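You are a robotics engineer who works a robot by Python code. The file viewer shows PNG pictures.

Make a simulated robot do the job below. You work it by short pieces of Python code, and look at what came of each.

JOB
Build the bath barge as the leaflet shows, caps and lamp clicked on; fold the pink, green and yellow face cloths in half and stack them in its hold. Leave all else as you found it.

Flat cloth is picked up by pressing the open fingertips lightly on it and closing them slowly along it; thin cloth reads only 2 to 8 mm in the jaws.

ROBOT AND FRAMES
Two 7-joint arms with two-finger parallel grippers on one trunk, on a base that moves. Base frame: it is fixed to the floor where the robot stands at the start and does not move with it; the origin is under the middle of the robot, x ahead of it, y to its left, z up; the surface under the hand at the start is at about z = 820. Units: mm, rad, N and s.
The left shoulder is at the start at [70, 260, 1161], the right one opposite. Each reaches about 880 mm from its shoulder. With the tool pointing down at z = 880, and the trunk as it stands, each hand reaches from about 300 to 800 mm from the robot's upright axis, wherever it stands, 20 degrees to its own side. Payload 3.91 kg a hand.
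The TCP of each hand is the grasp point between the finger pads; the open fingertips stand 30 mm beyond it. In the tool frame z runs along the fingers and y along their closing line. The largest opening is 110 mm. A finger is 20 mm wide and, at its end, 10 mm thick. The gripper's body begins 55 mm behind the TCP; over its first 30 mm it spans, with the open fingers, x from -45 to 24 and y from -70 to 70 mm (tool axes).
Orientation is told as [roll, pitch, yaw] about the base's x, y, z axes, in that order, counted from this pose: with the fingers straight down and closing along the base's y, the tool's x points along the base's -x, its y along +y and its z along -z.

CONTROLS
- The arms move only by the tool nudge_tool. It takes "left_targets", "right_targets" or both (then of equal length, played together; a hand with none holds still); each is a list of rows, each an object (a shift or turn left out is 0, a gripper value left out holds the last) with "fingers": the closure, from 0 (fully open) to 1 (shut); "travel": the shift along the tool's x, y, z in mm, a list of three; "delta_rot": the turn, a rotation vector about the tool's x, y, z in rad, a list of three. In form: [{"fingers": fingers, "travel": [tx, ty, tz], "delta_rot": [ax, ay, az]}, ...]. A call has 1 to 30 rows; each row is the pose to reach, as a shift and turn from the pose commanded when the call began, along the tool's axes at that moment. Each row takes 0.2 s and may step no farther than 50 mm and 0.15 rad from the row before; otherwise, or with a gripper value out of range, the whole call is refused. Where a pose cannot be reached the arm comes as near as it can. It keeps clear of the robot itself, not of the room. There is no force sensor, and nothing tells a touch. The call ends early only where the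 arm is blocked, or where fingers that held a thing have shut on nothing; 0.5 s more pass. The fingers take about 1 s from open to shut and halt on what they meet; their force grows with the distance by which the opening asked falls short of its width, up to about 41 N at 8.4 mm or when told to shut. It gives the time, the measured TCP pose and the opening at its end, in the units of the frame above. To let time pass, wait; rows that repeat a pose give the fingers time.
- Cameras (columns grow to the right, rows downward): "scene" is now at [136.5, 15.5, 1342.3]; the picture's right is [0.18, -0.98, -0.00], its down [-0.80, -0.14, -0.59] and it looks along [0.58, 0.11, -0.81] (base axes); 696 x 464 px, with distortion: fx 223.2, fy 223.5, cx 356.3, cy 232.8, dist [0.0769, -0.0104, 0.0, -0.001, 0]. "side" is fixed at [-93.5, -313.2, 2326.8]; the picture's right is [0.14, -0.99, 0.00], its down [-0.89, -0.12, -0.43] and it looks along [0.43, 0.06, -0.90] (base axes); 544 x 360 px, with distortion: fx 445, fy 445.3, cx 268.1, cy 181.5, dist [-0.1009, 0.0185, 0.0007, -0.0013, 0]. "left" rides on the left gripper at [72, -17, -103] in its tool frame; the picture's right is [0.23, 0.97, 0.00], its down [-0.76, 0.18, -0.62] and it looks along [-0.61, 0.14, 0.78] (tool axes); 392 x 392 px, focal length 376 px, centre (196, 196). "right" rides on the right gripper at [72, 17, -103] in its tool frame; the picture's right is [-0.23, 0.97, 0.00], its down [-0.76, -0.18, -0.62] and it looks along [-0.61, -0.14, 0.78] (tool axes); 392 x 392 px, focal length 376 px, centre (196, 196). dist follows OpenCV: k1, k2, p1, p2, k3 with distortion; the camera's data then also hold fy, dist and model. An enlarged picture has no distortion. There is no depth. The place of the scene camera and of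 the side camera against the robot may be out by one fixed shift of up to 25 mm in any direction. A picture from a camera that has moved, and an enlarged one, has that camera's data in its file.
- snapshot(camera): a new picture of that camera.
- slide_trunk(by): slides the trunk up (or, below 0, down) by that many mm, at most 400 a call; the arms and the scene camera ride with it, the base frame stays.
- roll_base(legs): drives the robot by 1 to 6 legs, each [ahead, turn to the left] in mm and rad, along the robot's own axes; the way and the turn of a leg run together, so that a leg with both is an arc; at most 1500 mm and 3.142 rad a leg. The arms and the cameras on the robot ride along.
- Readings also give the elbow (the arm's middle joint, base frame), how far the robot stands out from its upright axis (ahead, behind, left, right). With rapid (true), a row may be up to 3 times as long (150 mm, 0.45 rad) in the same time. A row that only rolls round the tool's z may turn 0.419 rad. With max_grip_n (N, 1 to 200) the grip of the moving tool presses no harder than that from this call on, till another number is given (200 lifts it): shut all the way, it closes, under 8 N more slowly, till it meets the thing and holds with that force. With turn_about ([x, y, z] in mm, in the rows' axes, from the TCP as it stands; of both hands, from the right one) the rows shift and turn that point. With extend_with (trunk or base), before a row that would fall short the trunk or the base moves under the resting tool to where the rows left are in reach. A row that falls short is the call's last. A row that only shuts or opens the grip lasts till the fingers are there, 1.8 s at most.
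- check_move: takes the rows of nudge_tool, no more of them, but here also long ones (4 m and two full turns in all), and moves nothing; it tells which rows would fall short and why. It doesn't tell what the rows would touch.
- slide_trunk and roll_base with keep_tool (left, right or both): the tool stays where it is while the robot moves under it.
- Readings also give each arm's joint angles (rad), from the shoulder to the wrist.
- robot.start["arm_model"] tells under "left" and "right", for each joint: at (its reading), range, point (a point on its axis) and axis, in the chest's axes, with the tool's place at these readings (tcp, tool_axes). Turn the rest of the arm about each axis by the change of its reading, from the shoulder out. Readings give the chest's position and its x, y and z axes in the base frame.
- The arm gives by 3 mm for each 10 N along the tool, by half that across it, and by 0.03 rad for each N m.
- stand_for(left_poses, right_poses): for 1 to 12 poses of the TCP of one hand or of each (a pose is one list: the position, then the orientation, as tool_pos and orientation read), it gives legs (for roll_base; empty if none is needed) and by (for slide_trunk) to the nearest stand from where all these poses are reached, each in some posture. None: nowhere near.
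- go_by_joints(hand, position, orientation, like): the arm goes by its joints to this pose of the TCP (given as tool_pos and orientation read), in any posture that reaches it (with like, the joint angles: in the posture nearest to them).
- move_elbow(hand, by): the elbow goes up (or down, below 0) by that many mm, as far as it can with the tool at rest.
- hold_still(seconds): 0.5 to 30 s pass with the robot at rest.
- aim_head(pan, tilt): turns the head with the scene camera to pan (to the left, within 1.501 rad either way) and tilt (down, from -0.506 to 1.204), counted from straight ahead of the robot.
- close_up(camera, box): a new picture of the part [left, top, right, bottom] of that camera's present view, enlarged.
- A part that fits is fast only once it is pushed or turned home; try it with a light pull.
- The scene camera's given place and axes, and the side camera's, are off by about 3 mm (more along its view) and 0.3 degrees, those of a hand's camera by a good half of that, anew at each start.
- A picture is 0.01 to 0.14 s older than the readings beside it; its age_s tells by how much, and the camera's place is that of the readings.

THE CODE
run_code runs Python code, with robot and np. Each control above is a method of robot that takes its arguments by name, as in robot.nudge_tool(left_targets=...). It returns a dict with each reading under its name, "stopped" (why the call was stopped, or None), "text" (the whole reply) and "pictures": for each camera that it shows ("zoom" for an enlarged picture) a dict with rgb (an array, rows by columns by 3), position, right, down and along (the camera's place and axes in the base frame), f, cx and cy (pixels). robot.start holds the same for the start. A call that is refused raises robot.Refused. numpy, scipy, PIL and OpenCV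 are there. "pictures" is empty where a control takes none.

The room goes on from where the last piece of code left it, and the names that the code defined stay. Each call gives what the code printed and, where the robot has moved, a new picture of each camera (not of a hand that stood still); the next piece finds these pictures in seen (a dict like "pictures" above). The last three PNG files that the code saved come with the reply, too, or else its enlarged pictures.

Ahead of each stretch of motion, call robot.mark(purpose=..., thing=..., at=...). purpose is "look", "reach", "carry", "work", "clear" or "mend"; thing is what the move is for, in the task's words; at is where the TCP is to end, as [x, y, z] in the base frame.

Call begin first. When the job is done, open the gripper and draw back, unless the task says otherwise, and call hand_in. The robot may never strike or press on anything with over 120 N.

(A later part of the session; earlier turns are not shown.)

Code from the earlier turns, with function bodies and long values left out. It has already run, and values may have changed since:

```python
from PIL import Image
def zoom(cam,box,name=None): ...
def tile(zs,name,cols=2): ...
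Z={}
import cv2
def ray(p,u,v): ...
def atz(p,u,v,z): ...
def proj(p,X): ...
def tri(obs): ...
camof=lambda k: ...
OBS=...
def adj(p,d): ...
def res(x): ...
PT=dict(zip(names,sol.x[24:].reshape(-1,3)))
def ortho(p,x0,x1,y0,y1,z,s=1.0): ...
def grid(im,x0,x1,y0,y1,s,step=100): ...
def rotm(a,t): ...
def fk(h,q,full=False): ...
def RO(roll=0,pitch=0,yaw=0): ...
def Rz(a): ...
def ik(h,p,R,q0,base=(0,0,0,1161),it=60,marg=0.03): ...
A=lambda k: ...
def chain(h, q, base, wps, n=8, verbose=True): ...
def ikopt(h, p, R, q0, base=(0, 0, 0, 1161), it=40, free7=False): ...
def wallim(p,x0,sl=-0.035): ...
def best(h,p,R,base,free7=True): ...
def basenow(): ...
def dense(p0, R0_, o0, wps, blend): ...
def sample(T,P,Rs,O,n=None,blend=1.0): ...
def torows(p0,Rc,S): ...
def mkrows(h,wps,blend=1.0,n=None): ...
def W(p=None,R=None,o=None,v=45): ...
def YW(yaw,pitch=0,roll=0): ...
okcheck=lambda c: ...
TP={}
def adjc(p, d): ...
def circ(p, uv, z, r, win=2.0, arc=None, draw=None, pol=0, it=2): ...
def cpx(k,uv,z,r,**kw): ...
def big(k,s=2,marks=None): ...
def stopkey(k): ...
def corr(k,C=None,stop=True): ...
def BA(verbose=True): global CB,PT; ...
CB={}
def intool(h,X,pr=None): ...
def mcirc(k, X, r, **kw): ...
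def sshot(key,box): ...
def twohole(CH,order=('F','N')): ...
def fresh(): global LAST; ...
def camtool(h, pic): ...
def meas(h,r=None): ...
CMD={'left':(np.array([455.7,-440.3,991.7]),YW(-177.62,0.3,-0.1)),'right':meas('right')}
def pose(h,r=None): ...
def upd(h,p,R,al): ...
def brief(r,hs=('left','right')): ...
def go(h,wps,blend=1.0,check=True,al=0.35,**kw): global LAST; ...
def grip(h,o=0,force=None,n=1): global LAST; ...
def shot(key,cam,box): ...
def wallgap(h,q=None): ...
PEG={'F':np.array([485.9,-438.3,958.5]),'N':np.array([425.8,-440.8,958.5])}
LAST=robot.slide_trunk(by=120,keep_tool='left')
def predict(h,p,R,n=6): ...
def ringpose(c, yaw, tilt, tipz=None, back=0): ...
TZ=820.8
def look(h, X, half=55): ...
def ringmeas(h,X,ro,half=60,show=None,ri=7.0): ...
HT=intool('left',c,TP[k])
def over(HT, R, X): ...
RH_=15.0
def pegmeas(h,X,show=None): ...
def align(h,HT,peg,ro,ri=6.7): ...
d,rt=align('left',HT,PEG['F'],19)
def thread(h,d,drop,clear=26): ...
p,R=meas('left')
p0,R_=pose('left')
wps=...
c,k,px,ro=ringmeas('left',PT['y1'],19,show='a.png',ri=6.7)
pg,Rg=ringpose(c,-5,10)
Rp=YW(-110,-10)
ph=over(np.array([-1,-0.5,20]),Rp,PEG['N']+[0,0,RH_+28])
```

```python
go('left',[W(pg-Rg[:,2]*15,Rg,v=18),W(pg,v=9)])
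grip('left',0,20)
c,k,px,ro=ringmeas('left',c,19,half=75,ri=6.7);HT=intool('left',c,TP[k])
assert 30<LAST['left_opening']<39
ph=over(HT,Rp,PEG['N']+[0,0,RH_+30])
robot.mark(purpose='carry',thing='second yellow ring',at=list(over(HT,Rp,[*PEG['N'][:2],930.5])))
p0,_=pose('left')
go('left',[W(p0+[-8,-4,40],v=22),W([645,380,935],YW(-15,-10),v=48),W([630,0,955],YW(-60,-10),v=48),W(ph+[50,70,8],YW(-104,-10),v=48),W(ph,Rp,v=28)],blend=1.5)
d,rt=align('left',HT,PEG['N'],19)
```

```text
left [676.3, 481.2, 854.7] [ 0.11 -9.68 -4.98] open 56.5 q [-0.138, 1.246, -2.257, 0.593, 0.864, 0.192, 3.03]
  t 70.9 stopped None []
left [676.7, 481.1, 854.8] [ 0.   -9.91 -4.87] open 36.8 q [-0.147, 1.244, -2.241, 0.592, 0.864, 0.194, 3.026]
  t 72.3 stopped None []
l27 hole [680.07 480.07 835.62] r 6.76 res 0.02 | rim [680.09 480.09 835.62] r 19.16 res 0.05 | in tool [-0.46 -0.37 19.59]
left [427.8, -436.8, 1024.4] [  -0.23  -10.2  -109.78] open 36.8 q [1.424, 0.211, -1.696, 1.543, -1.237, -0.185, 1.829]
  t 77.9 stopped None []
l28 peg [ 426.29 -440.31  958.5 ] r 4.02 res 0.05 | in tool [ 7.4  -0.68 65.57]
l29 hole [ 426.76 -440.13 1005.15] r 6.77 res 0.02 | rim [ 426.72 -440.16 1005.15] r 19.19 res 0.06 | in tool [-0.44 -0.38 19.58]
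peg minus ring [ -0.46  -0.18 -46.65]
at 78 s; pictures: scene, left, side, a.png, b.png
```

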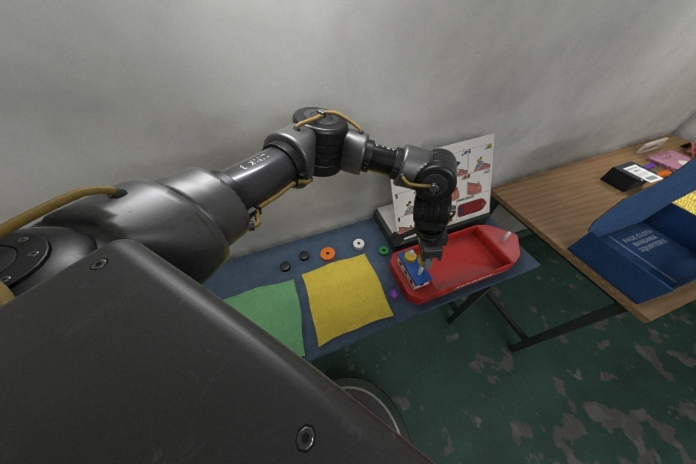

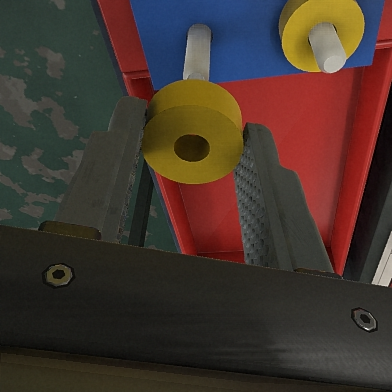

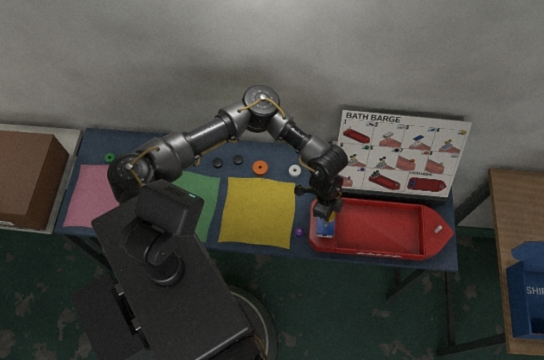

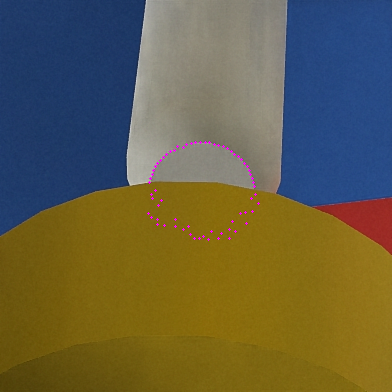

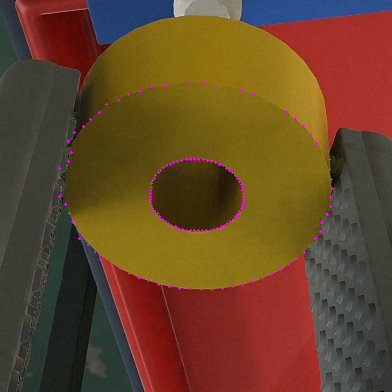

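```python
def rescale(h,k,c,r_meas,r_true):
    o=corr(k,stop=False)['position'];return o+(c-o)*r_true/r_meas
p,R=TP['l29'];rw=rescale('left','l29',p+R@rt,19.19,19.0);d=PEG['N']*0+np.array([426.29,-440.31,958.5])-rw;print(rw,d)
k=look('left',[485.9,-438.3,931],60);pk=corr(k,stop=False)
for z in(929,931,933): print(z,circ(pk,proj(pk,[485.9,-438.3,z]),z,19,win=1.5)[:2])
thread('left',d*0.8,rw[2]-931.0,clear=rw[2]-16-958.5)
```

```text
[ 426.93 -439.22 1006.2 ] [ -0.64  -1.09 -47.7 ]
929 (array([ 487.21, -439.63,  929.  ]), np.float64(19.269329794221655))
931 (array([ 486.73, -438.62,  931.  ]), np.float64(19.05792768873766))
933 (array([ 486.25, -437.62,  933.  ]), np.float64(18.84728480692303))
left [427.5, -438.1, 950.0] [  -0.23  -10.08 -109.78] open 36.8 q [1.306, 0.178, -1.772, 1.398, -1.101, -0.239, 1.702]
  t 80.4 stopped None []
  measured minus commanded [ 0.42 -0.1   1.9 ]
at 80 s; pictures: scene, left, side, 177_zoom.png
```

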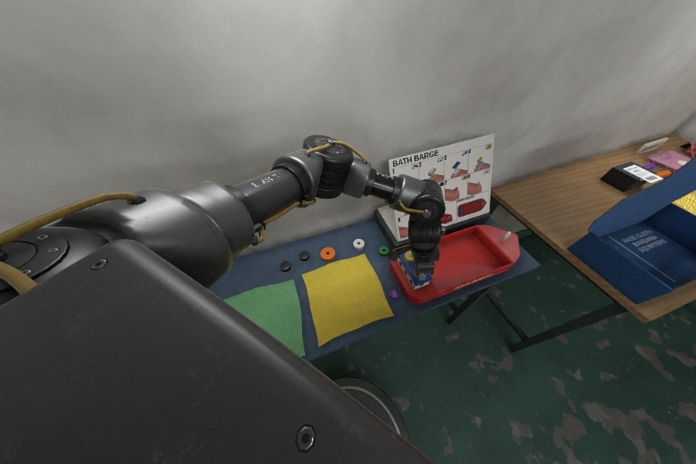

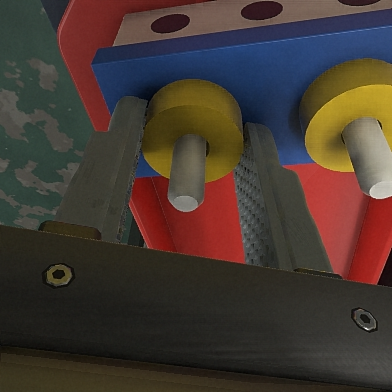

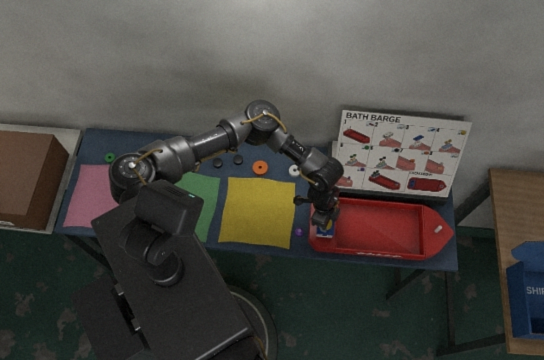

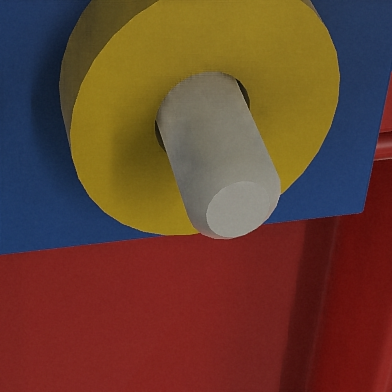

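```python
p5=corr('s5');p9=corr('s9');p14=corr('s14');pd=corr('d7')
print('hull far corner of stern edge',tri([(p5,268,207),(p9,270,104),(p14,221,212),(pd,245,221)]))
print('hull stern corner',tri([(p5,277,243),(p9,228,148),(p14,200,262),(pd,176,270)]))
print('stand top corner',tri([(p5,262,177),(p9,293,69),(p14,228,183),(pd,278,182)]))
print('leaflet lower corner',tri([(p5,247,149),(p9,318,45),(p14,246,154),(pd,313,156)]))
print('stand foot',atz(p5,5,168,TZ),atz(p5,265,225,TZ))
print('leaflet top-left',tri([(corr('s1') and adjc(robot.start['pictures']['scene'],CB['scene']),644.5,72.5),(adjc(seen['scene'],CB['scene']),388.5,157.5),(adjc(seen['side'],CB['side']),342.5,105.5)]))
```

```text
hull far corner of stern edge (array([ 550.83, -420.51,  863.92]), [1.16, 1.33, 1.37, 0.93])
hull stern corner (array([ 514.78, -387.78,  874.28]), [3.72, 1.42, 3.61, 1.53])
stand top corner (array([ 571. , -436.2,  866.5]), [2.45, 2.69, 3.2, 1.72])
leaflet lower corner (array([ 585.67, -451.45,  872.65]), [1.74, 0.97, 2.24, 0.85])
stand foot [ 779.24 -425.11  820.8 ] [ 585.65 -435.29  820.8 ]
leaflet top-left (array([ 748.01, -444.58, 1140.59]), [2.76, 1.89, 3.42])
at 80 s; pictures: none, as the robot has not moved
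```

```python
pg,Rg=ringpose(PT['g2'],-105,10);ph,_=ringpose(PT['g2'],-105,10,back=55);print(pg,ph)
p0,R_=pose('left')
robot.mark(purpose='clear',thing='yellow ring',at=list(p0+[0,0,60]))
grip('left',52)
robot.mark(purpose='reach',thing='green ring',at=list(pg))
go('left',[W(p0+[0,3,62],v=25),W([570,-380,1005],Rg,v=40),W(ph+[0,3,30],v=35),W(ph,Rg,v=22)],blend=1.5)
c,k,px,ro=ringmeas('left',PT['g2'],19,show='a.png',ri=6.7);OBS['g2'].append((k,px[0],px[1]));print(rescale('left',k,c,ro,19.0))
```

```text
[ 592.   -393.23  854.28] [ 594.47 -384.    908.45]
left [427.7, -438.5, 948.6] [  -0.11  -10.08 -109.78] open 51.7 q [1.304, 0.178, -1.772, 1.396, -1.101, -0.239, 1.702]
  t 80.9 stopped None []
left [595.8, -384.2, 909.9] [  -0.11  -10.08 -105.2 ] open 51.7 q [1.278, 0.412, -1.827, 1.175, -0.951, -0.072, 1.365]
  t 83.7 stopped None []
l31 hole [ 591.07 -396.24  835.69] r 6.70 res 0.02 | rim [ 591.09 -396.25  835.69] r 18.95 res 0.03 | in tool [-0.1  -1.87 75.4 ]
[ 591.04 -396.49  835.29]
at 84 s; pictures: scene, left, side, a.png
```

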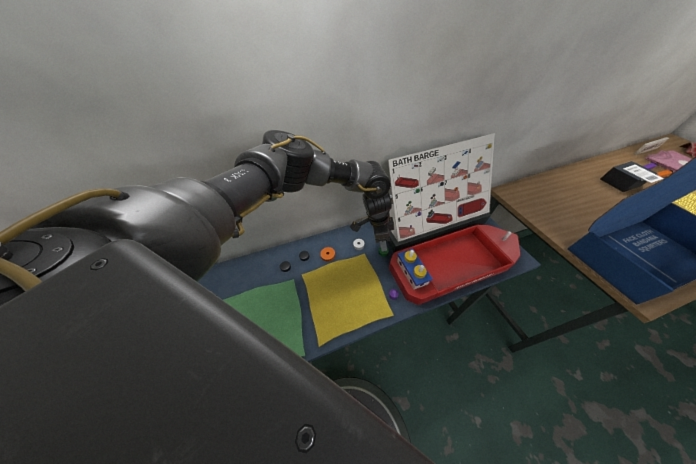

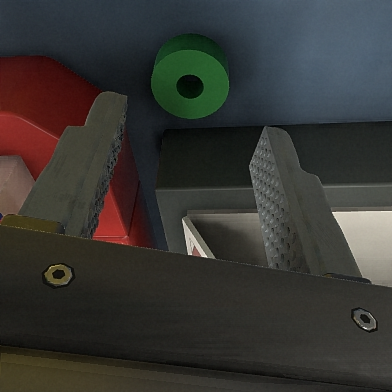

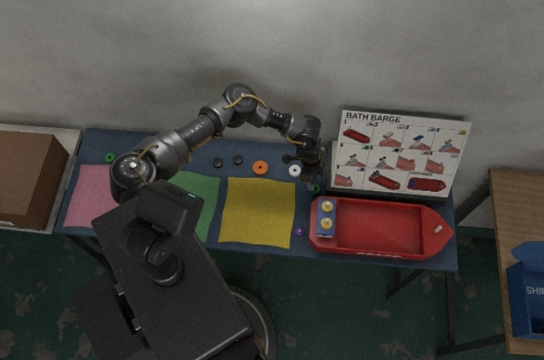

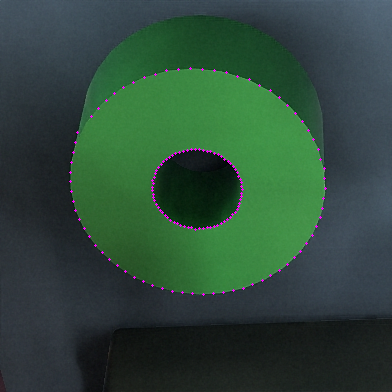

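```python
TZ=820.2;RH_=16.0
def inhand(h,X,R_true,ri=6.7,show=None):
    c,k,px,ro=ringmeas(h,X,R_true,half=75,ri=ri,show=show);cw=rescale(h,k,c,ro,R_true);HT=intool(h,cw,TP[k]);print('  rescaled',cw,HT);return HT,cw
def align(h,HT,peg,ro,ri=6.7):
    c,k,px=pegmeas(h,peg,'a.png');pt=intool(h,c,TP[k]);p,R=TP[k]
    rt,cw=inhand(h,p+R@HT,ro,ri,'b.png')
    d=R@(pt-rt);print('peg minus ring',d);return d,cw
pg,Rg=ringpose(c,-105,10)
go('left',[W(pg-Rg[:,2]*15,Rg,v=18),W(pg,v=9)])
grip('left',0,20)
assert 30<LAST['left_opening']<39
HT,_=inhand('left',c,19.0)
ph=over(HT,Rg,PEG['F']+[0,0,RH_+33])
robot.mark(purpose='carry',thing='green ring',at=list(over(HT,Rg,[*PEG['F'][:2],947.6])))
p0,_=pose('left')
go('left',[W(p0+[2,10,60],v=25),W([575,-385,1015]),W(ph+[20,10,4]),W(ph,v=22)],blend=1.5)
d,cw=align('left',HT,PEG['F'],19)
```

```text
left [592.7, -392.8, 854.5] [   0.    -10.08 -105.2 ] open 51.7 q [1.182, 0.318, -1.852, 0.956, -0.864, -0.03, 1.269]
  t 85.2 stopped None []
left [593.0, -392.5, 854.3] [   0.    -10.03 -105.2 ] open 35.9 q [1.18, 0.318, -1.852, 0.955, -0.864, -0.03, 1.269]
  t 86.4 stopped None []
l32 hole [ 591.95 -396.28  835.69] r 6.68 res 0.02 | rim [ 591.95 -396.28  835.69] r 18.91 res 0.04 | in tool [-1.   -0.51 18.98]
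  rescaled [ 591.91 -396.73  835.19] [-1.34 -0.43 19.56]
left [487.5, -433.9, 1026.5] [   0.     -9.97 -105.08] open 35.9 q [1.438, 0.29, -1.696, 1.466, -1.222, -0.143, 1.763]
  t 88.9 stopped None []
l33 peg [ 485.87 -438.1   958.5 ] r 3.99 res 0.03 | in tool [ 7.07 -0.96 67.74]
l34 hole [ 486.33 -438.17 1007.41] r 6.72 res 0.02 | rim [ 486.36 -438.13 1007.41] r 18.96 res 0.04 | in tool [-1.35 -0.45 19.56]
  rescaled [ 486.31 -438.37 1007.18] [-1.51 -0.41 19.82]
peg minus ring [ -0.45   0.28 -48.68]
at 89 s; pictures: scene, left, side, a.png, b.png
```

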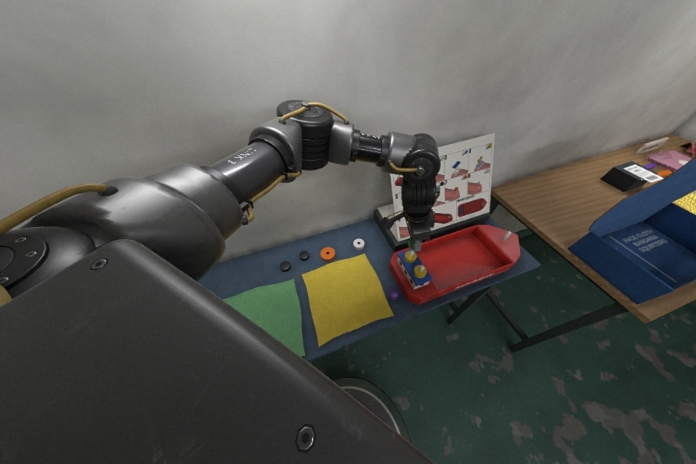

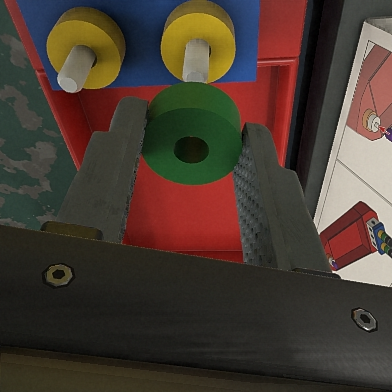

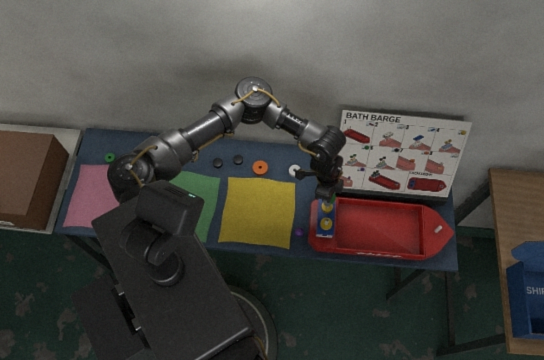

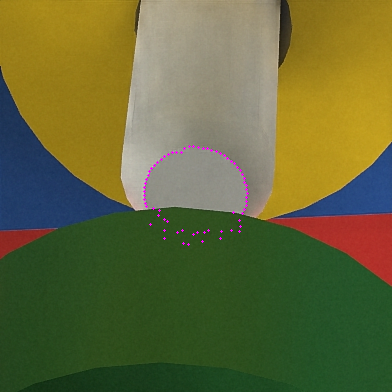

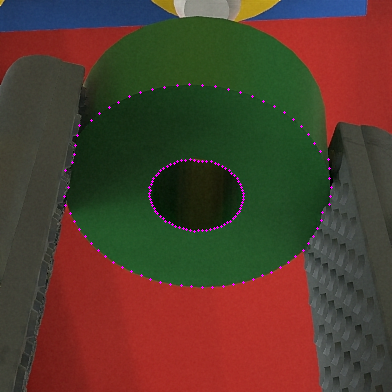

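```python
thread('left',d,cw[2]-947.6,clear=cw[2]-16-958.5)
```

```text
left [486.6, -433.9, 967.1] [   0.    -10.03 -105.2 ] open 35.9 q [1.353, 0.264, -1.765, 1.37, -1.107, -0.178, 1.684]
  t 91.0 stopped None []
  measured minus commanded [-0.48 -0.31  0.17]
at 91 s; pictures: scene, left, side
```

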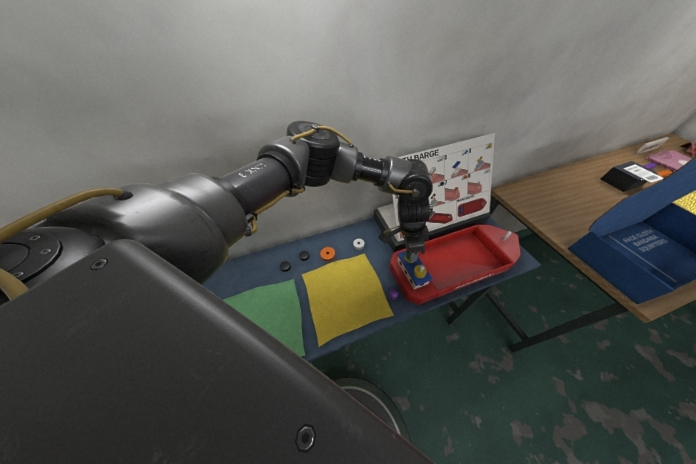

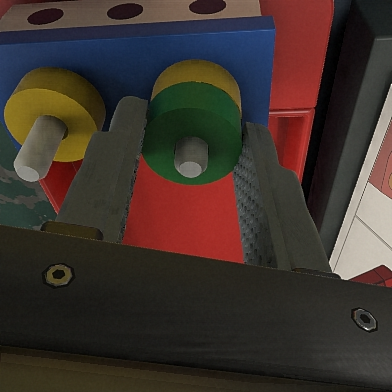

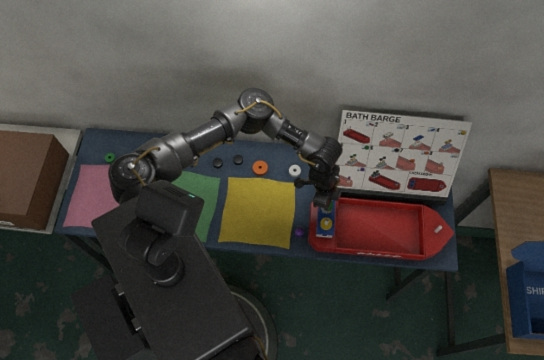

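```python
pg,Rg=ringpose(PT['g1'],-170,0);ph,_=ringpose(PT['g1'],-170,0,back=45);print(pg,ph)
p0,R_=pose('left')
robot.mark(purpose='clear',thing='green ring',at=list(p0+[0,0,45]))
grip('left',52)
robot.mark(purpose='reach',thing='second green ring',at=list(pg))
go('left',[W(p0+[0,3,45],v=25),W([535,-300,1010],YW(-110,-8),56,v=48),W([615,0,950],YW(-130,0),v=48),W([612,340,925],YW(-165,0),v=48),W(ph,Rg,v=30)],blend=1.5)
print(wallgap('left'))
c,k,px,ro=ringmeas('left',PT['g1'],19,show='a.png',ri=6.7);OBS['g1'].append((k,px[0],px[1]));print(rescale('left',k,c,ro,19.0))
```

```text
[611.3  390.03 852.4 ] [611.3  390.03 897.4 ]
left [486.8, -433.3, 966.9] [   0.    -10.03 -105.2 ] open 51.9 q [1.353, 0.265, -1.765, 1.372, -1.107, -0.18, 1.684]
  t 91.6 stopped None []
left [610.1, 390.7, 898.2] [   0.11    0.   -169.88] open 55.9 q [0.798, 1.691, -2.436, 1.487, 0.066, 0.169, -0.602]
  t 96.5 stopped None []
{'j5': 85, 'j6': 80, 'body': 106, 'cam': 44, 'elbow': 128}
l35 hole [611.42 390.43 835.59] r 6.73 res 0.02 | rim [611.42 390.44 835.59] r 19.03 res 0.03 | in tool [ 0.49 -0.16 62.64]
[611.53 390.48 835.86]
at 97 s; pictures: scene, left, side, a.png
```

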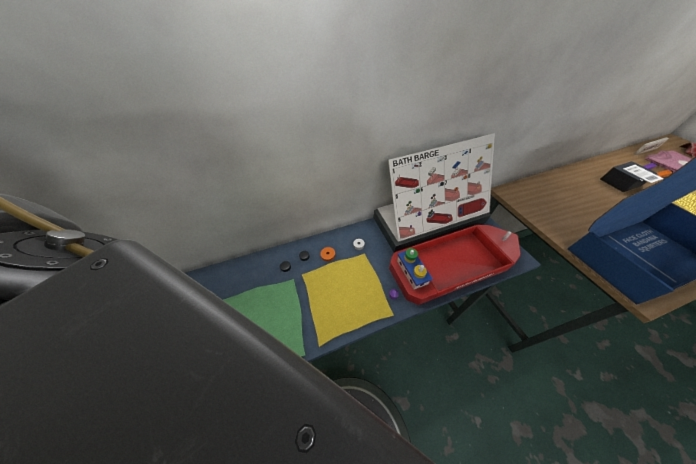

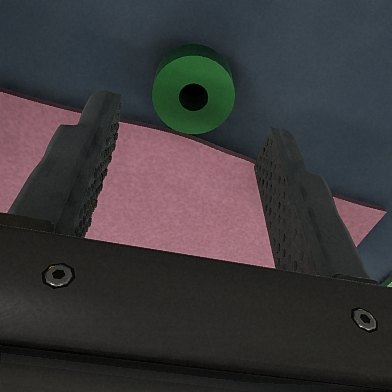

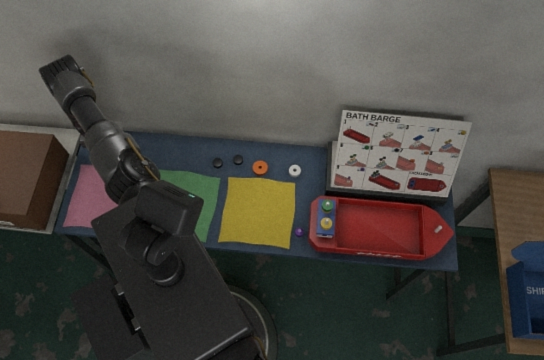

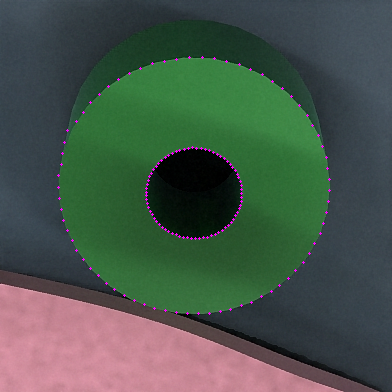

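```python
PEG={'F':np.array([485.9,-438.1,958.5]),'N':np.array([425.9,-440.6,958.5])}
pg,Rg=ringpose(c,-170,0)
go('left',[W(pg-Rg[:,2]*15,Rg,v=18),W(pg,v=9)])
grip('left',0,20)
assert 30<LAST['left_opening']<39
HT,_=inhand('left',c,19.0)
Rp=YW(-130,0)
ph=over(HT,Rp,PEG['N']+[0,0,RH_+12])
robot.mark(purpose='carry',thing='second green ring',at=list(over(HT,Rp,[*PEG['N'][:2],947.6])))
p0,_=pose('left')
go('left',[W(p0+[0,-2,40],v=22),W([612,300,925],YW(-162),v=48),W([612,0,950],YW(-145),v=48),W(ph+[40,80,14],YW(-132),v=48),W(ph+[0,0,8],Rp,v=28),W(ph,v=12)],blend=1.5)
cF,k,px=pegmeas('left',PEG['F'],'a.png')
p,R=TP[k];rt,cw=inhand('left',p+R@HT,19.0,show='b.png')
d=cF+(PEG['N']-PEG['F'])-cw;print(d)
```

```text
left [611.6, 390.4, 852.6] [   0.11    0.11 -169.77] open 55.9 q [0.543, 1.496, -2.419, 1.342, 0.309, 0.154, -0.412]
  t 98.2 stopped None []
left [611.4, 390.4, 852.3] [   0.11    0.   -169.77] open 35.5 q [0.541, 1.494, -2.419, 1.34, 0.311, 0.154, -0.41]
  t 99.7 stopped None []
l36 hole [612.31 390.57 835.59] r 6.72 res 0.02 | rim [612.31 390.56 835.59] r 19.00 res 0.05 | in tool [ 0.2  -0.41 16.59]
  rescaled [612.32 390.57 835.6 ] [ 0.21 -0.41 16.58]
left [424.6, -441.6, 1001.9] [   0.11    0.   -130.12] open 35.5 q [1.484, 0.042, -1.892, 1.339, -1.234, -0.014, 1.484]
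  t 105.1 stopped None []
l37 peg [ 486.11 -438.29  958.5 ] r 4.02 res 0.02 | in tool [41.59 44.29 43.5 ]
l38 hole [ 425.14 -441.21  985.26] r 6.72 res 0.03 | rim [ 425.16 -441.2   985.26] r 19.03 res 0.04 | in tool [ 0.15 -0.43 16.58]
  rescaled [ 425.19 -441.11  985.43] [ 0.25 -0.46 16.41]
[  0.92   0.33 -26.93]
at 105 s; pictures: scene, left, side, a.png, b.png
```

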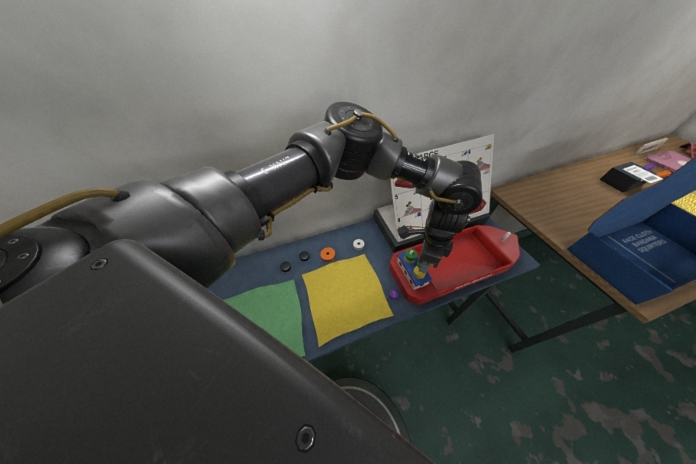

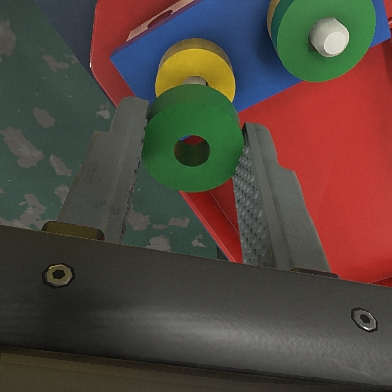

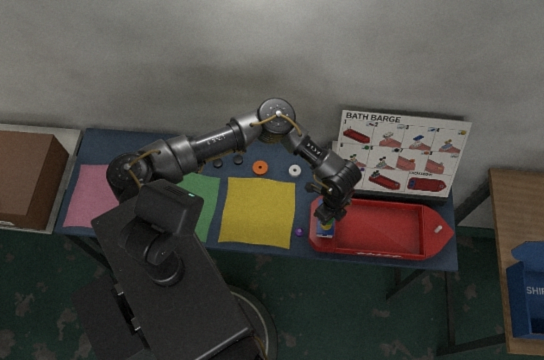

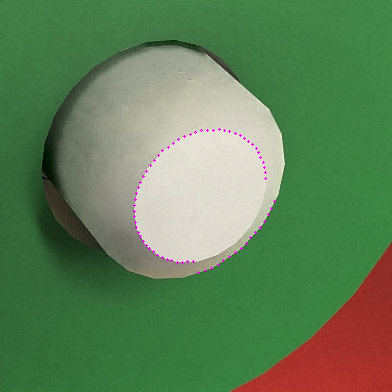

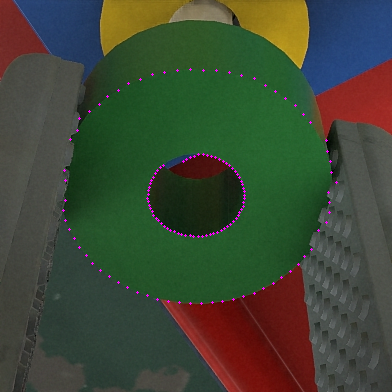

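```python
k=look('left',[485.9,-438.1,947.6],65);pk=corr(k,stop=False)
for z in(946,948): print(z,circ(pk,proj(pk,[485.9,-438.1,z]),z,19,win=1.5)[:2])
thread('left',d,cw[2]-947.4,clear=cw[2]-16-958.5)
sshot('s17',[270,240,320,285]);Image.fromarray(big('s17',1)).save('a.png')
```

```text
946 (array([ 485.89, -438.83,  946.  ]), np.float64(19.17543540852676))
948 (array([ 485.55, -438.03,  948.  ]), np.float64(18.932196482154204))
left [426.0, -440.9, 964.0] [   0.11    0.   -130.12] open 35.5 q [1.429, 0.021, -1.953, 1.269, -1.162, -0.026, 1.445]
  t 106.7 stopped None []
  measured minus commanded [-0.49 -0.   -0.64]
at 107 s; pictures: scene, left, side, a.png
```

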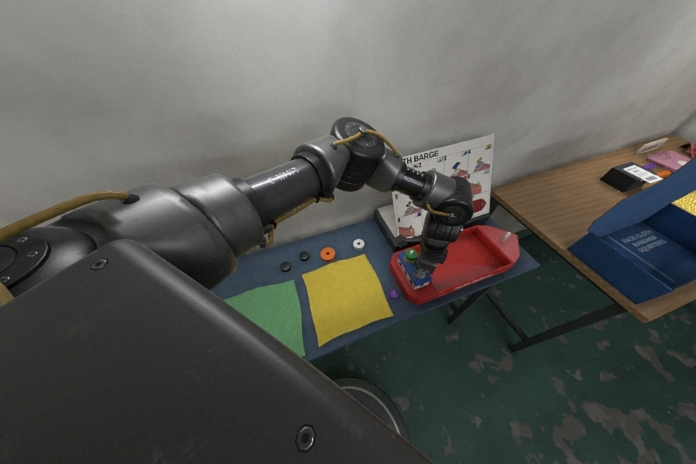

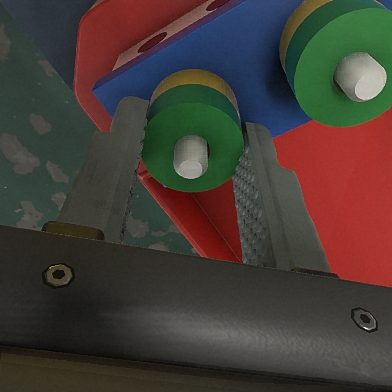

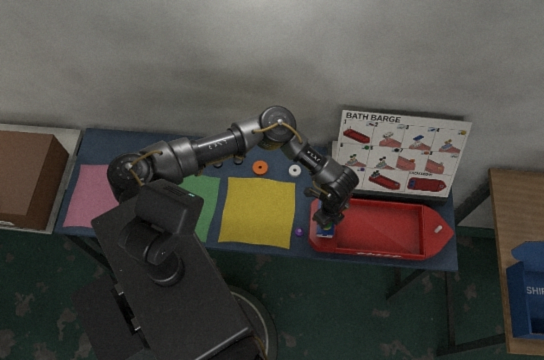

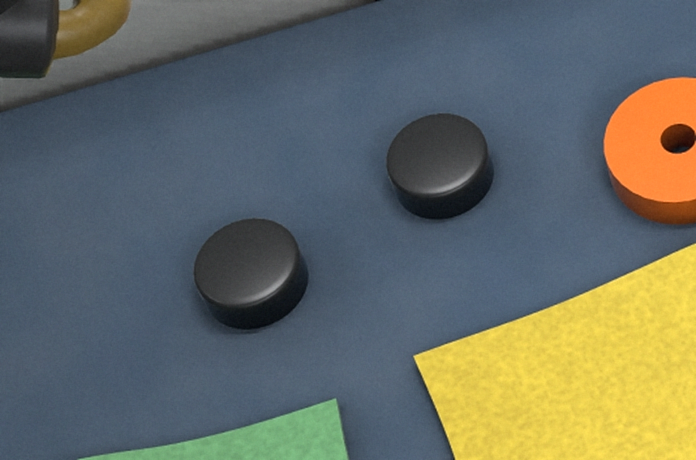

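```python
pg,Rg=ringpose(PT['k2'],-100,0);ph,_=ringpose(PT['k2'],-100,0,back=45);print(pg,ph)
p0,R_=pose('left')
robot.mark(purpose='clear',thing='green ring',at=list(p0+[0,0,45]))
grip('left',52)
robot.mark(purpose='reach',thing='black cap',at=list(pg))
go('left',[W(p0+[0,0,45],v=25),W([475,-350,1010],YW(-122),56,v=48),W(ph+[-25,-20,35],YW(-102),v=48),W(ph,Rg,v=28)],blend=1.5)
print(wallgap('left'),predict('left',pg,Rg))
def capmeas(h,X,zb,H,Rr=19,show='a.png',half=65,tl=1.0):
    # X: rough centre (xy); zb: height of its bottom; fits the bottom's near arc and the top's far arc
    k=look(h,[X[0],X[1],zb+H/2],half);pk=corr(k,stop=False);dr=np.clip((Z[k]['rgb']/255.)**0.55*255,0,255).astype(np.uint8)
    a=np.degrees(np.arctan2(*(pk['position'][:2]-np.array(X[:2]))[::-1]))
    b=circ(pk,proj(pk,[X[0],X[1],zb]),zb,Rr,win=2.5,arc=(a-62,a+63),it=3,draw=dr)
    t=circ(pk,proj(pk,[b[0][0],b[0][1],zb+H-tl]),zb+H-tl,Rr,win=2.5,arc=(a+180-62,a+180+63),it=3,draw=dr)
    print(k,'bottom',b[0],'r %.2f res %.2f'%(b[1],b[3]),'top',t[0],'r %.2f res %.2f'%(t[1],t[3]))
    Image.fromarray(cv2.resize(dr,None,fx=2,fy=2)).save(show);return b,t,k
b,t,k=capmeas('left',PT['k2'],TZ,16)
```

```text
[672.4  -98.07 852.4 ] [672.4  -98.07 897.4 ]
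left [425.7, -441.4, 963.8] [   0.11    0.   -130.12] open 52.5 q [1.429, 0.019, -1.953, 1.267, -1.162, -0.026, 1.445]
  t 107.5 stopped None []
left [671.9, -99.0, 897.9] [   0.17   -0.11 -100.21] open 55.4 q [1.293, 1.002, -2.021, 1.637, -0.89, -0.194, 1.299]
  t 111.5 stopped None []
{'j5': 18, 'j6': 36, 'body': 30, 'cam': 70, 'elbow': 33} (array([ 1.2 ,  0.94, -2.04,  1.51, -0.79, -0.17,  1.25]), np.float64(0.0), {'j5': 18, 'j6': 35, 'body': 29, 'cam': 70, 'elbow': 40})
l40 bottom [671.19 -97.13 820.2 ] r 18.93 res 0.04 top [671.14 -97.34 835.2 ] r 18.48 res 0.03
at 111 s; pictures: scene, left, side, a.png
```

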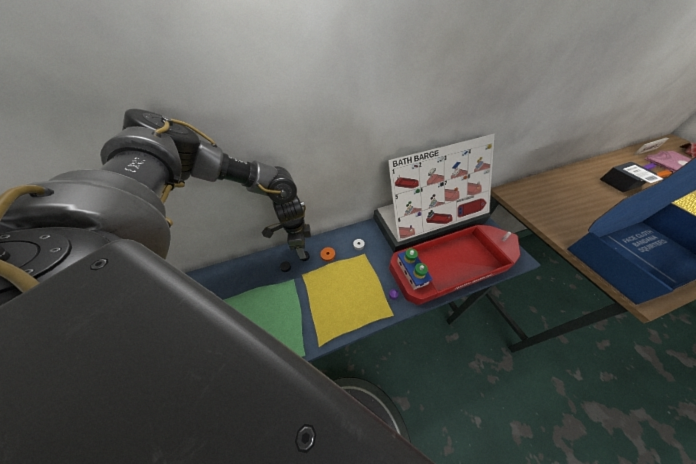

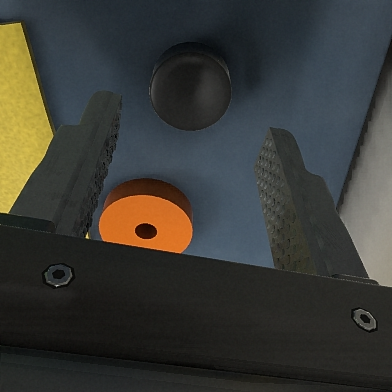

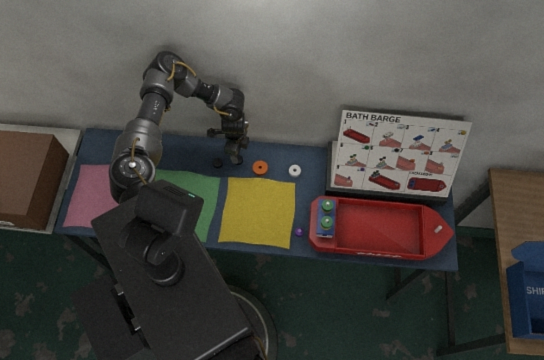

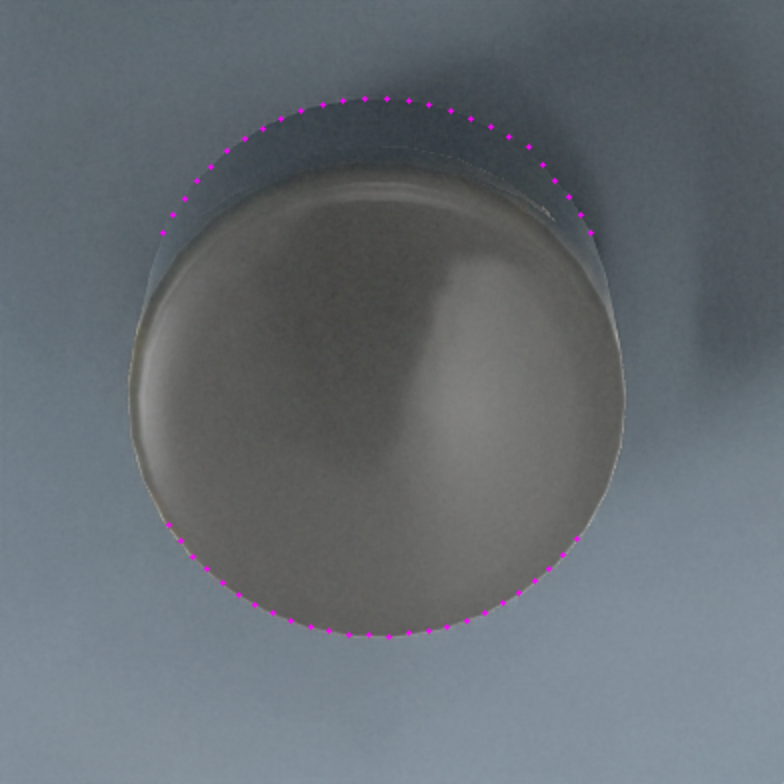

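```python
cc=b[0]
pg,Rg=ringpose([cc[0],cc[1],836],-100,0,tipz=TZ+1.8)
go('left',[W(pg-Rg[:,2]*15,Rg,v=18),W(pg,v=9)])
grip('left',0,200)
assert 30<LAST['left_opening']<39
b,t,k=capmeas('left',cc,TZ,16,half=80)
HB=intool('left',b[0],TP[k]);HTp=intool('left',t[0],TP[k]);print(HB,HTp)
Rp=YW(-125,0)
ph=over(HB,Rp,PEG['F']+[0,0,12])
robot.mark(purpose='carry',thing='black cap',at=list(over(HB,Rp,[*PEG['F'][:2],947.4])))
p0,_=pose('left')
go('left',[W(p0+[-3,-2,40],v=22),W(ph+[45,85,12],YW(-122),v=48),W(ph+[0,0,8],Rp,v=28),W(ph,v=12)],blend=1.5)
cN,k,px=pegmeas('left',PEG['N'],'b.png')
p,R=TP[k];X=p+R@HB;b,t,k=capmeas('left',X,X[2],16,half=80);print(intool('left',b[0],TP[k]),intool('left',t[0],TP[k]))
d=cN+(PEG['F']-PEG['N'])-b[0];print(d)
```

```text
left [670.9, -96.4, 852.8] [   0.17   -0.11 -100.21] open 55.4 q [1.185, 0.948, -2.019, 1.52, -0.792, -0.188, 1.246]
  t 113.6 stopped None []
left [671.1, -96.7, 852.7] [  0.17  -0.11 -99.81] open 36.1 q [1.185, 0.948, -2.018, 1.518, -0.794, -0.188, 1.251]
  t 114.5 stopped None []
l41 bottom [671.19 -97.24 820.2 ] r 18.99 res 0.04 top [671.21 -97.58 835.2 ] r 18.39 res 0.03
[-0.69 -0.57 32.63] [-1.04 -0.41 17.63]
left [487.5, -438.3, 1002.2] [  -0.23    0.11 -124.68] open 36.1 q [1.491, 0.115, -1.909, 1.239, -1.22, 0.038, 1.412]
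  t 117.8 stopped None []
l42 peg [ 425.9  -440.33  958.5 ] r 4.00 res 0.02 | in tool [-37.24 -49.91  43.61]
l43 bottom [ 487.32 -438.36  969.48] r 18.91 res 0.02 top [ 487.35 -438.19  984.48] r 18.88 res 0.05
[-0.64 -0.54 32.63] [-0.43 -0.64 17.63]
[ -1.42   0.53 -10.98]
at 118 s; pictures: scene, left, side, b.png, a.png
```

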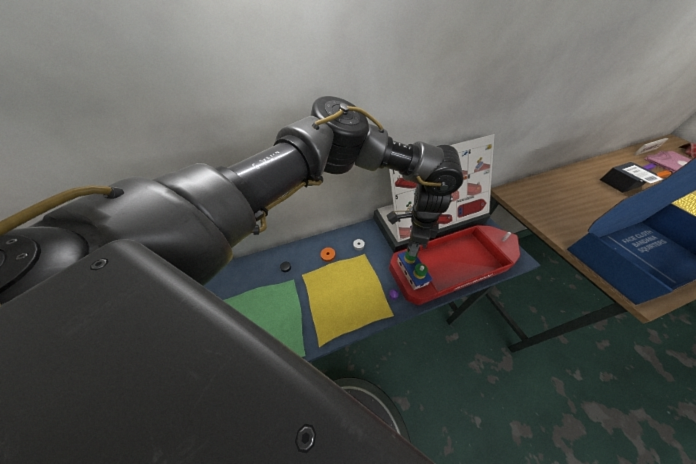

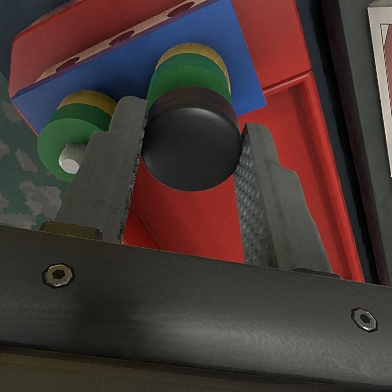

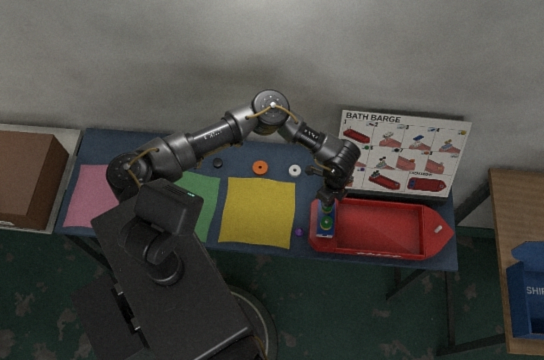

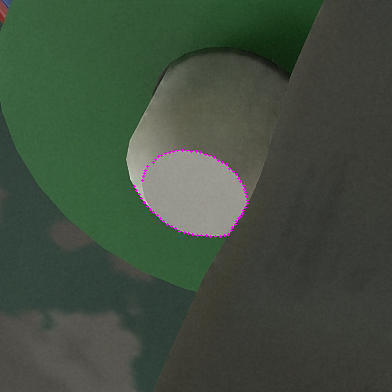

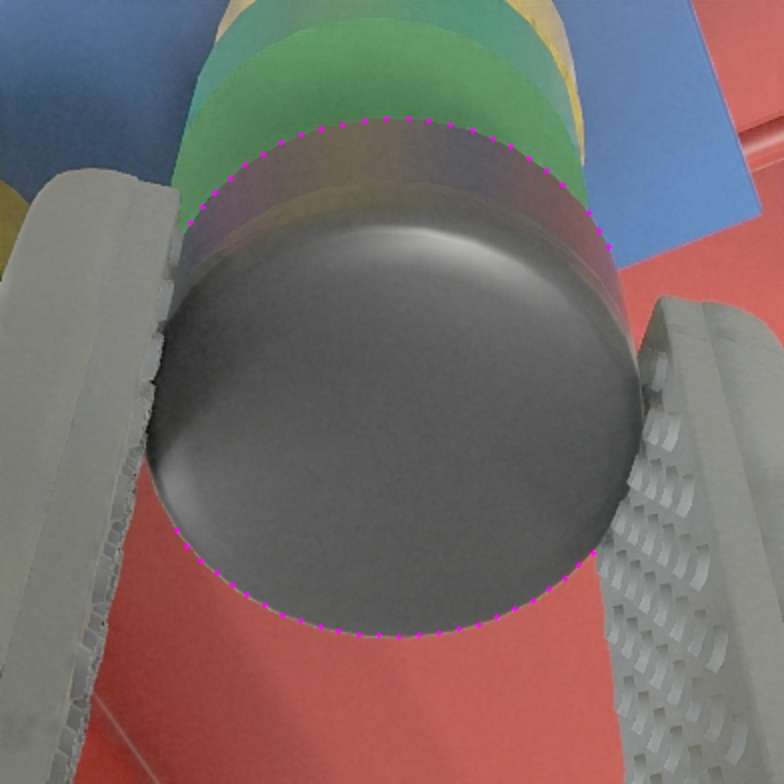

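```python
zb0=b[0][2];pm0=meas('left')[0].copy();c0=CMD['left'][0].copy();print(pm0-c0)
t_=c0+[d[0],0.4,0]
go('left',[W(t_-[0,0,6],v=4),W(t_-[0,0,zb0-947.4],v=4)],al=0)
print('give',meas('left')[0]-CMD['left'][0],'cap bottom if no slip',zb0+meas('left')[0][2]-pm0[2])
p,R=meas('left');X=p+R@HB;b2,t2,k=capmeas('left',X,X[2],16,half=80);print(intool('left',b2[0],TP[k]),intool('left',t2[0],TP[k]))
sshot('s18',[392,235,442,285]);Image.fromarray(big('s18',1)).save('b.png')
```

```text
[ 0.48 -0.29 -0.61]
left [486.0, -437.8, 982.5] [   0.      0.11 -124.62] open 36.1 q [1.454, 0.105, -1.922, 1.203, -1.192, 0.021, 1.393]
  t 119.5 stopped None []
give [ 0.4  -0.19  1.78] cap bottom if no slip 949.7832368491033
l44 bottom [ 486.07 -436.66  949.87] r 18.57 res 0.02 top [ 485.84 -437.91  964.87] r 18.62 res 0.04
[ 0.49 -1.02 32.56] [-0.63 -0.5  17.55]
at 120 s; pictures: scene, left, side, a.png, b.png
```

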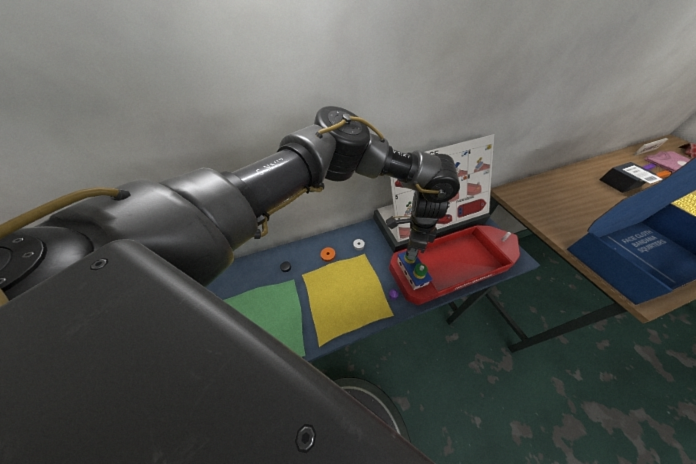

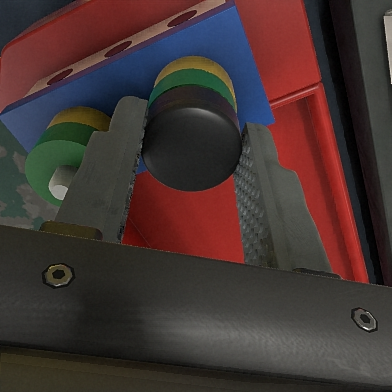

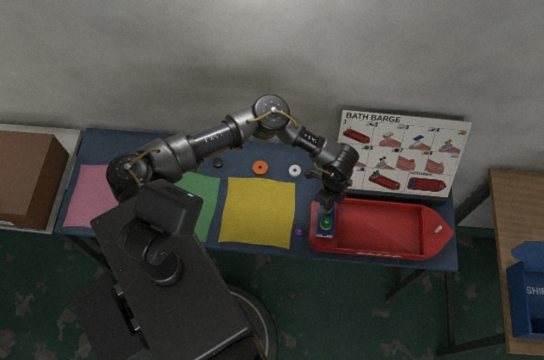

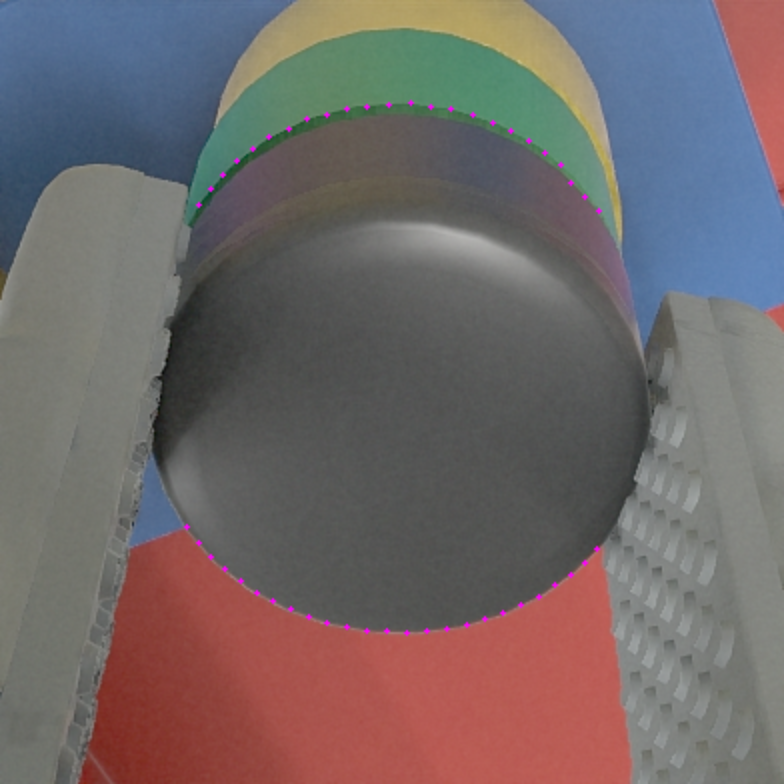

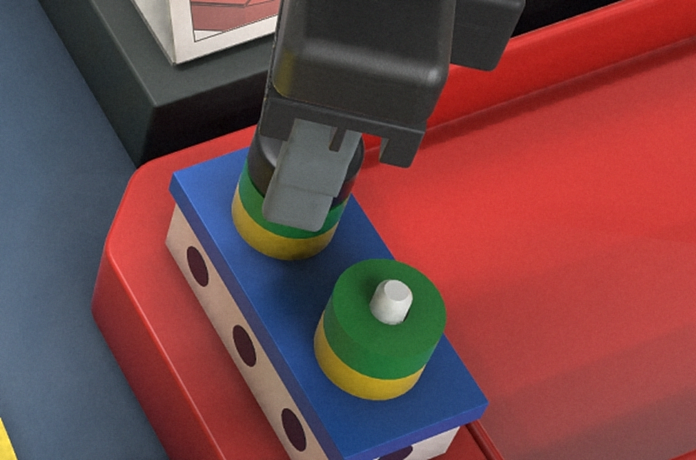

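```python
robot.mark(purpose='work',thing='black cap (press till it clicks)',at=[486,-438,980])
zs=CMD['left'][0].copy()
go('left',[W(zs-[0,0,9],v=2.5)],al=0)
print('give',meas('left')[0]-CMD['left'][0],'cap bottom if no slip',zb0+meas('left')[0][2]-pm0[2])
p,R=meas('left');X=p+R@HB;b2,t2,k=capmeas('left',X,X[2],16,half=80);print(intool('left',b2[0],TP[k]),intool('left',t2[0],TP[k]))
sshot('s18',[392,235,442,285]);Image.fromarray(big('s18',1)).save('b.png')
```

```text
left [486.0, -437.9, 982.2] [   0.11    0.   -124.62] open 36.1 q [1.452, 0.101, -1.922, 1.192, -1.19, 0.021, 1.386]
  t 120.7 stopped None []
give [ 0.4  -0.29 10.48] cap bottom if no slip 949.4832368491036
l45 bottom [ 486.13 -436.9   949.57] r 18.65 res 0.02 top [ 485.95 -438.11  964.57] r 18.59 res 0.03
[ 0.36 -1.08 32.61] [-0.7  -0.49 17.61]
at 121 s; pictures: scene, side, a.png, b.png
```

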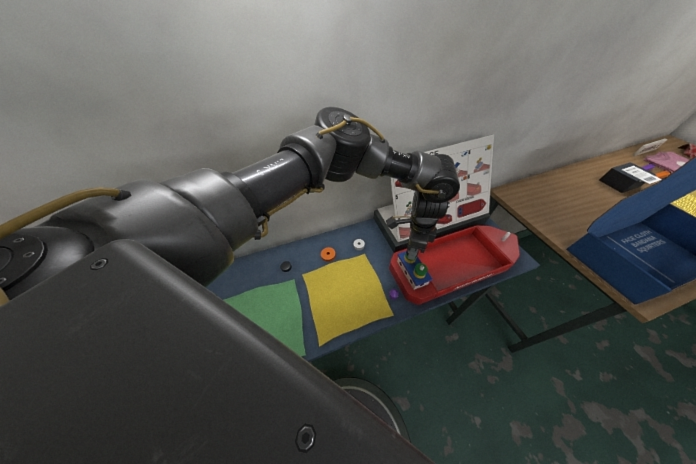

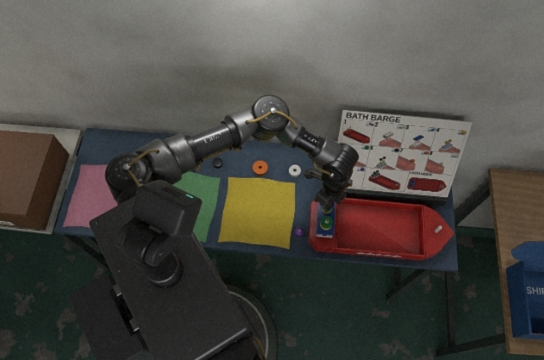

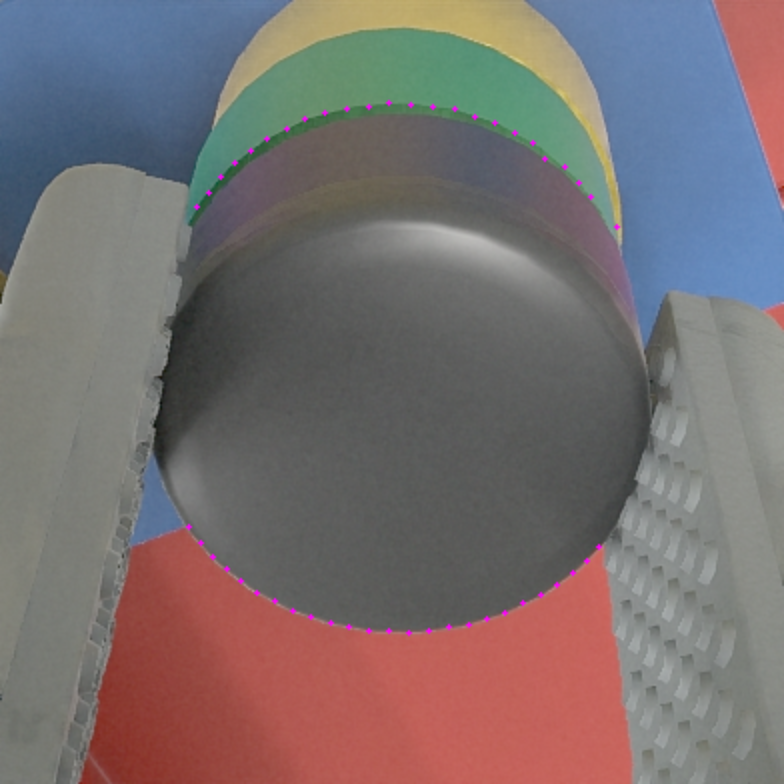

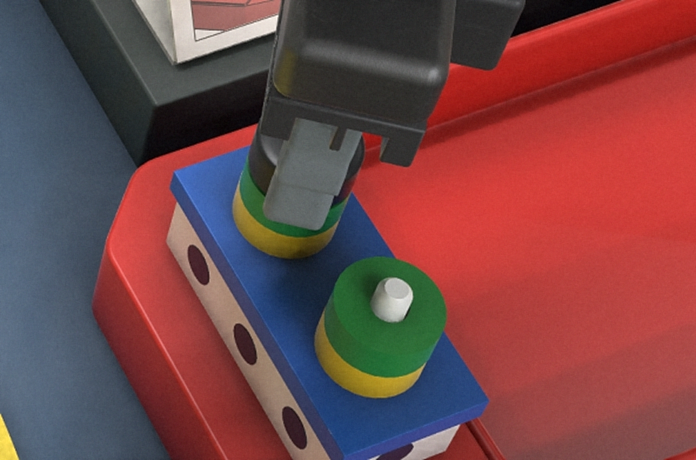

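```python
go('left',[W(zs-[0,0,14.5],v=2.5)],al=0)
print('give',meas('left')[0]-CMD['left'][0],'cap bottom if no slip',zb0+meas('left')[0][2]-pm0[2])
p,R=meas('left');X=p+R@HB;b2,t2,k=capmeas('left',X,X[2],16,half=80);print(intool('left',b2[0],TP[k]),intool('left',t2[0],TP[k]))
sshot('s18',[392,235,442,285]);Image.fromarray(big('s18',1)).save('b.png')
```

```text
left [486.0, -437.5, 980.3] [   0.23    0.11 -124.62] open 36.3 q [1.447, 0.099, -1.923, 1.183, -1.189, 0.021, 1.379]
  t 121.8 stopped None []
give [ 0.4   0.11 14.08] cap bottom if no slip 947.5832368491035
l46 bottom [ 485.92 -438.    947.67] r 19.15 res 0.04 top [ 485.92 -438.2   962.67] r 18.70 res 0.03
[-1.1  -0.46 32.68] [-1.21 -0.29 17.68]
at 122 s; pictures: scene, side, a.png, b.png
```

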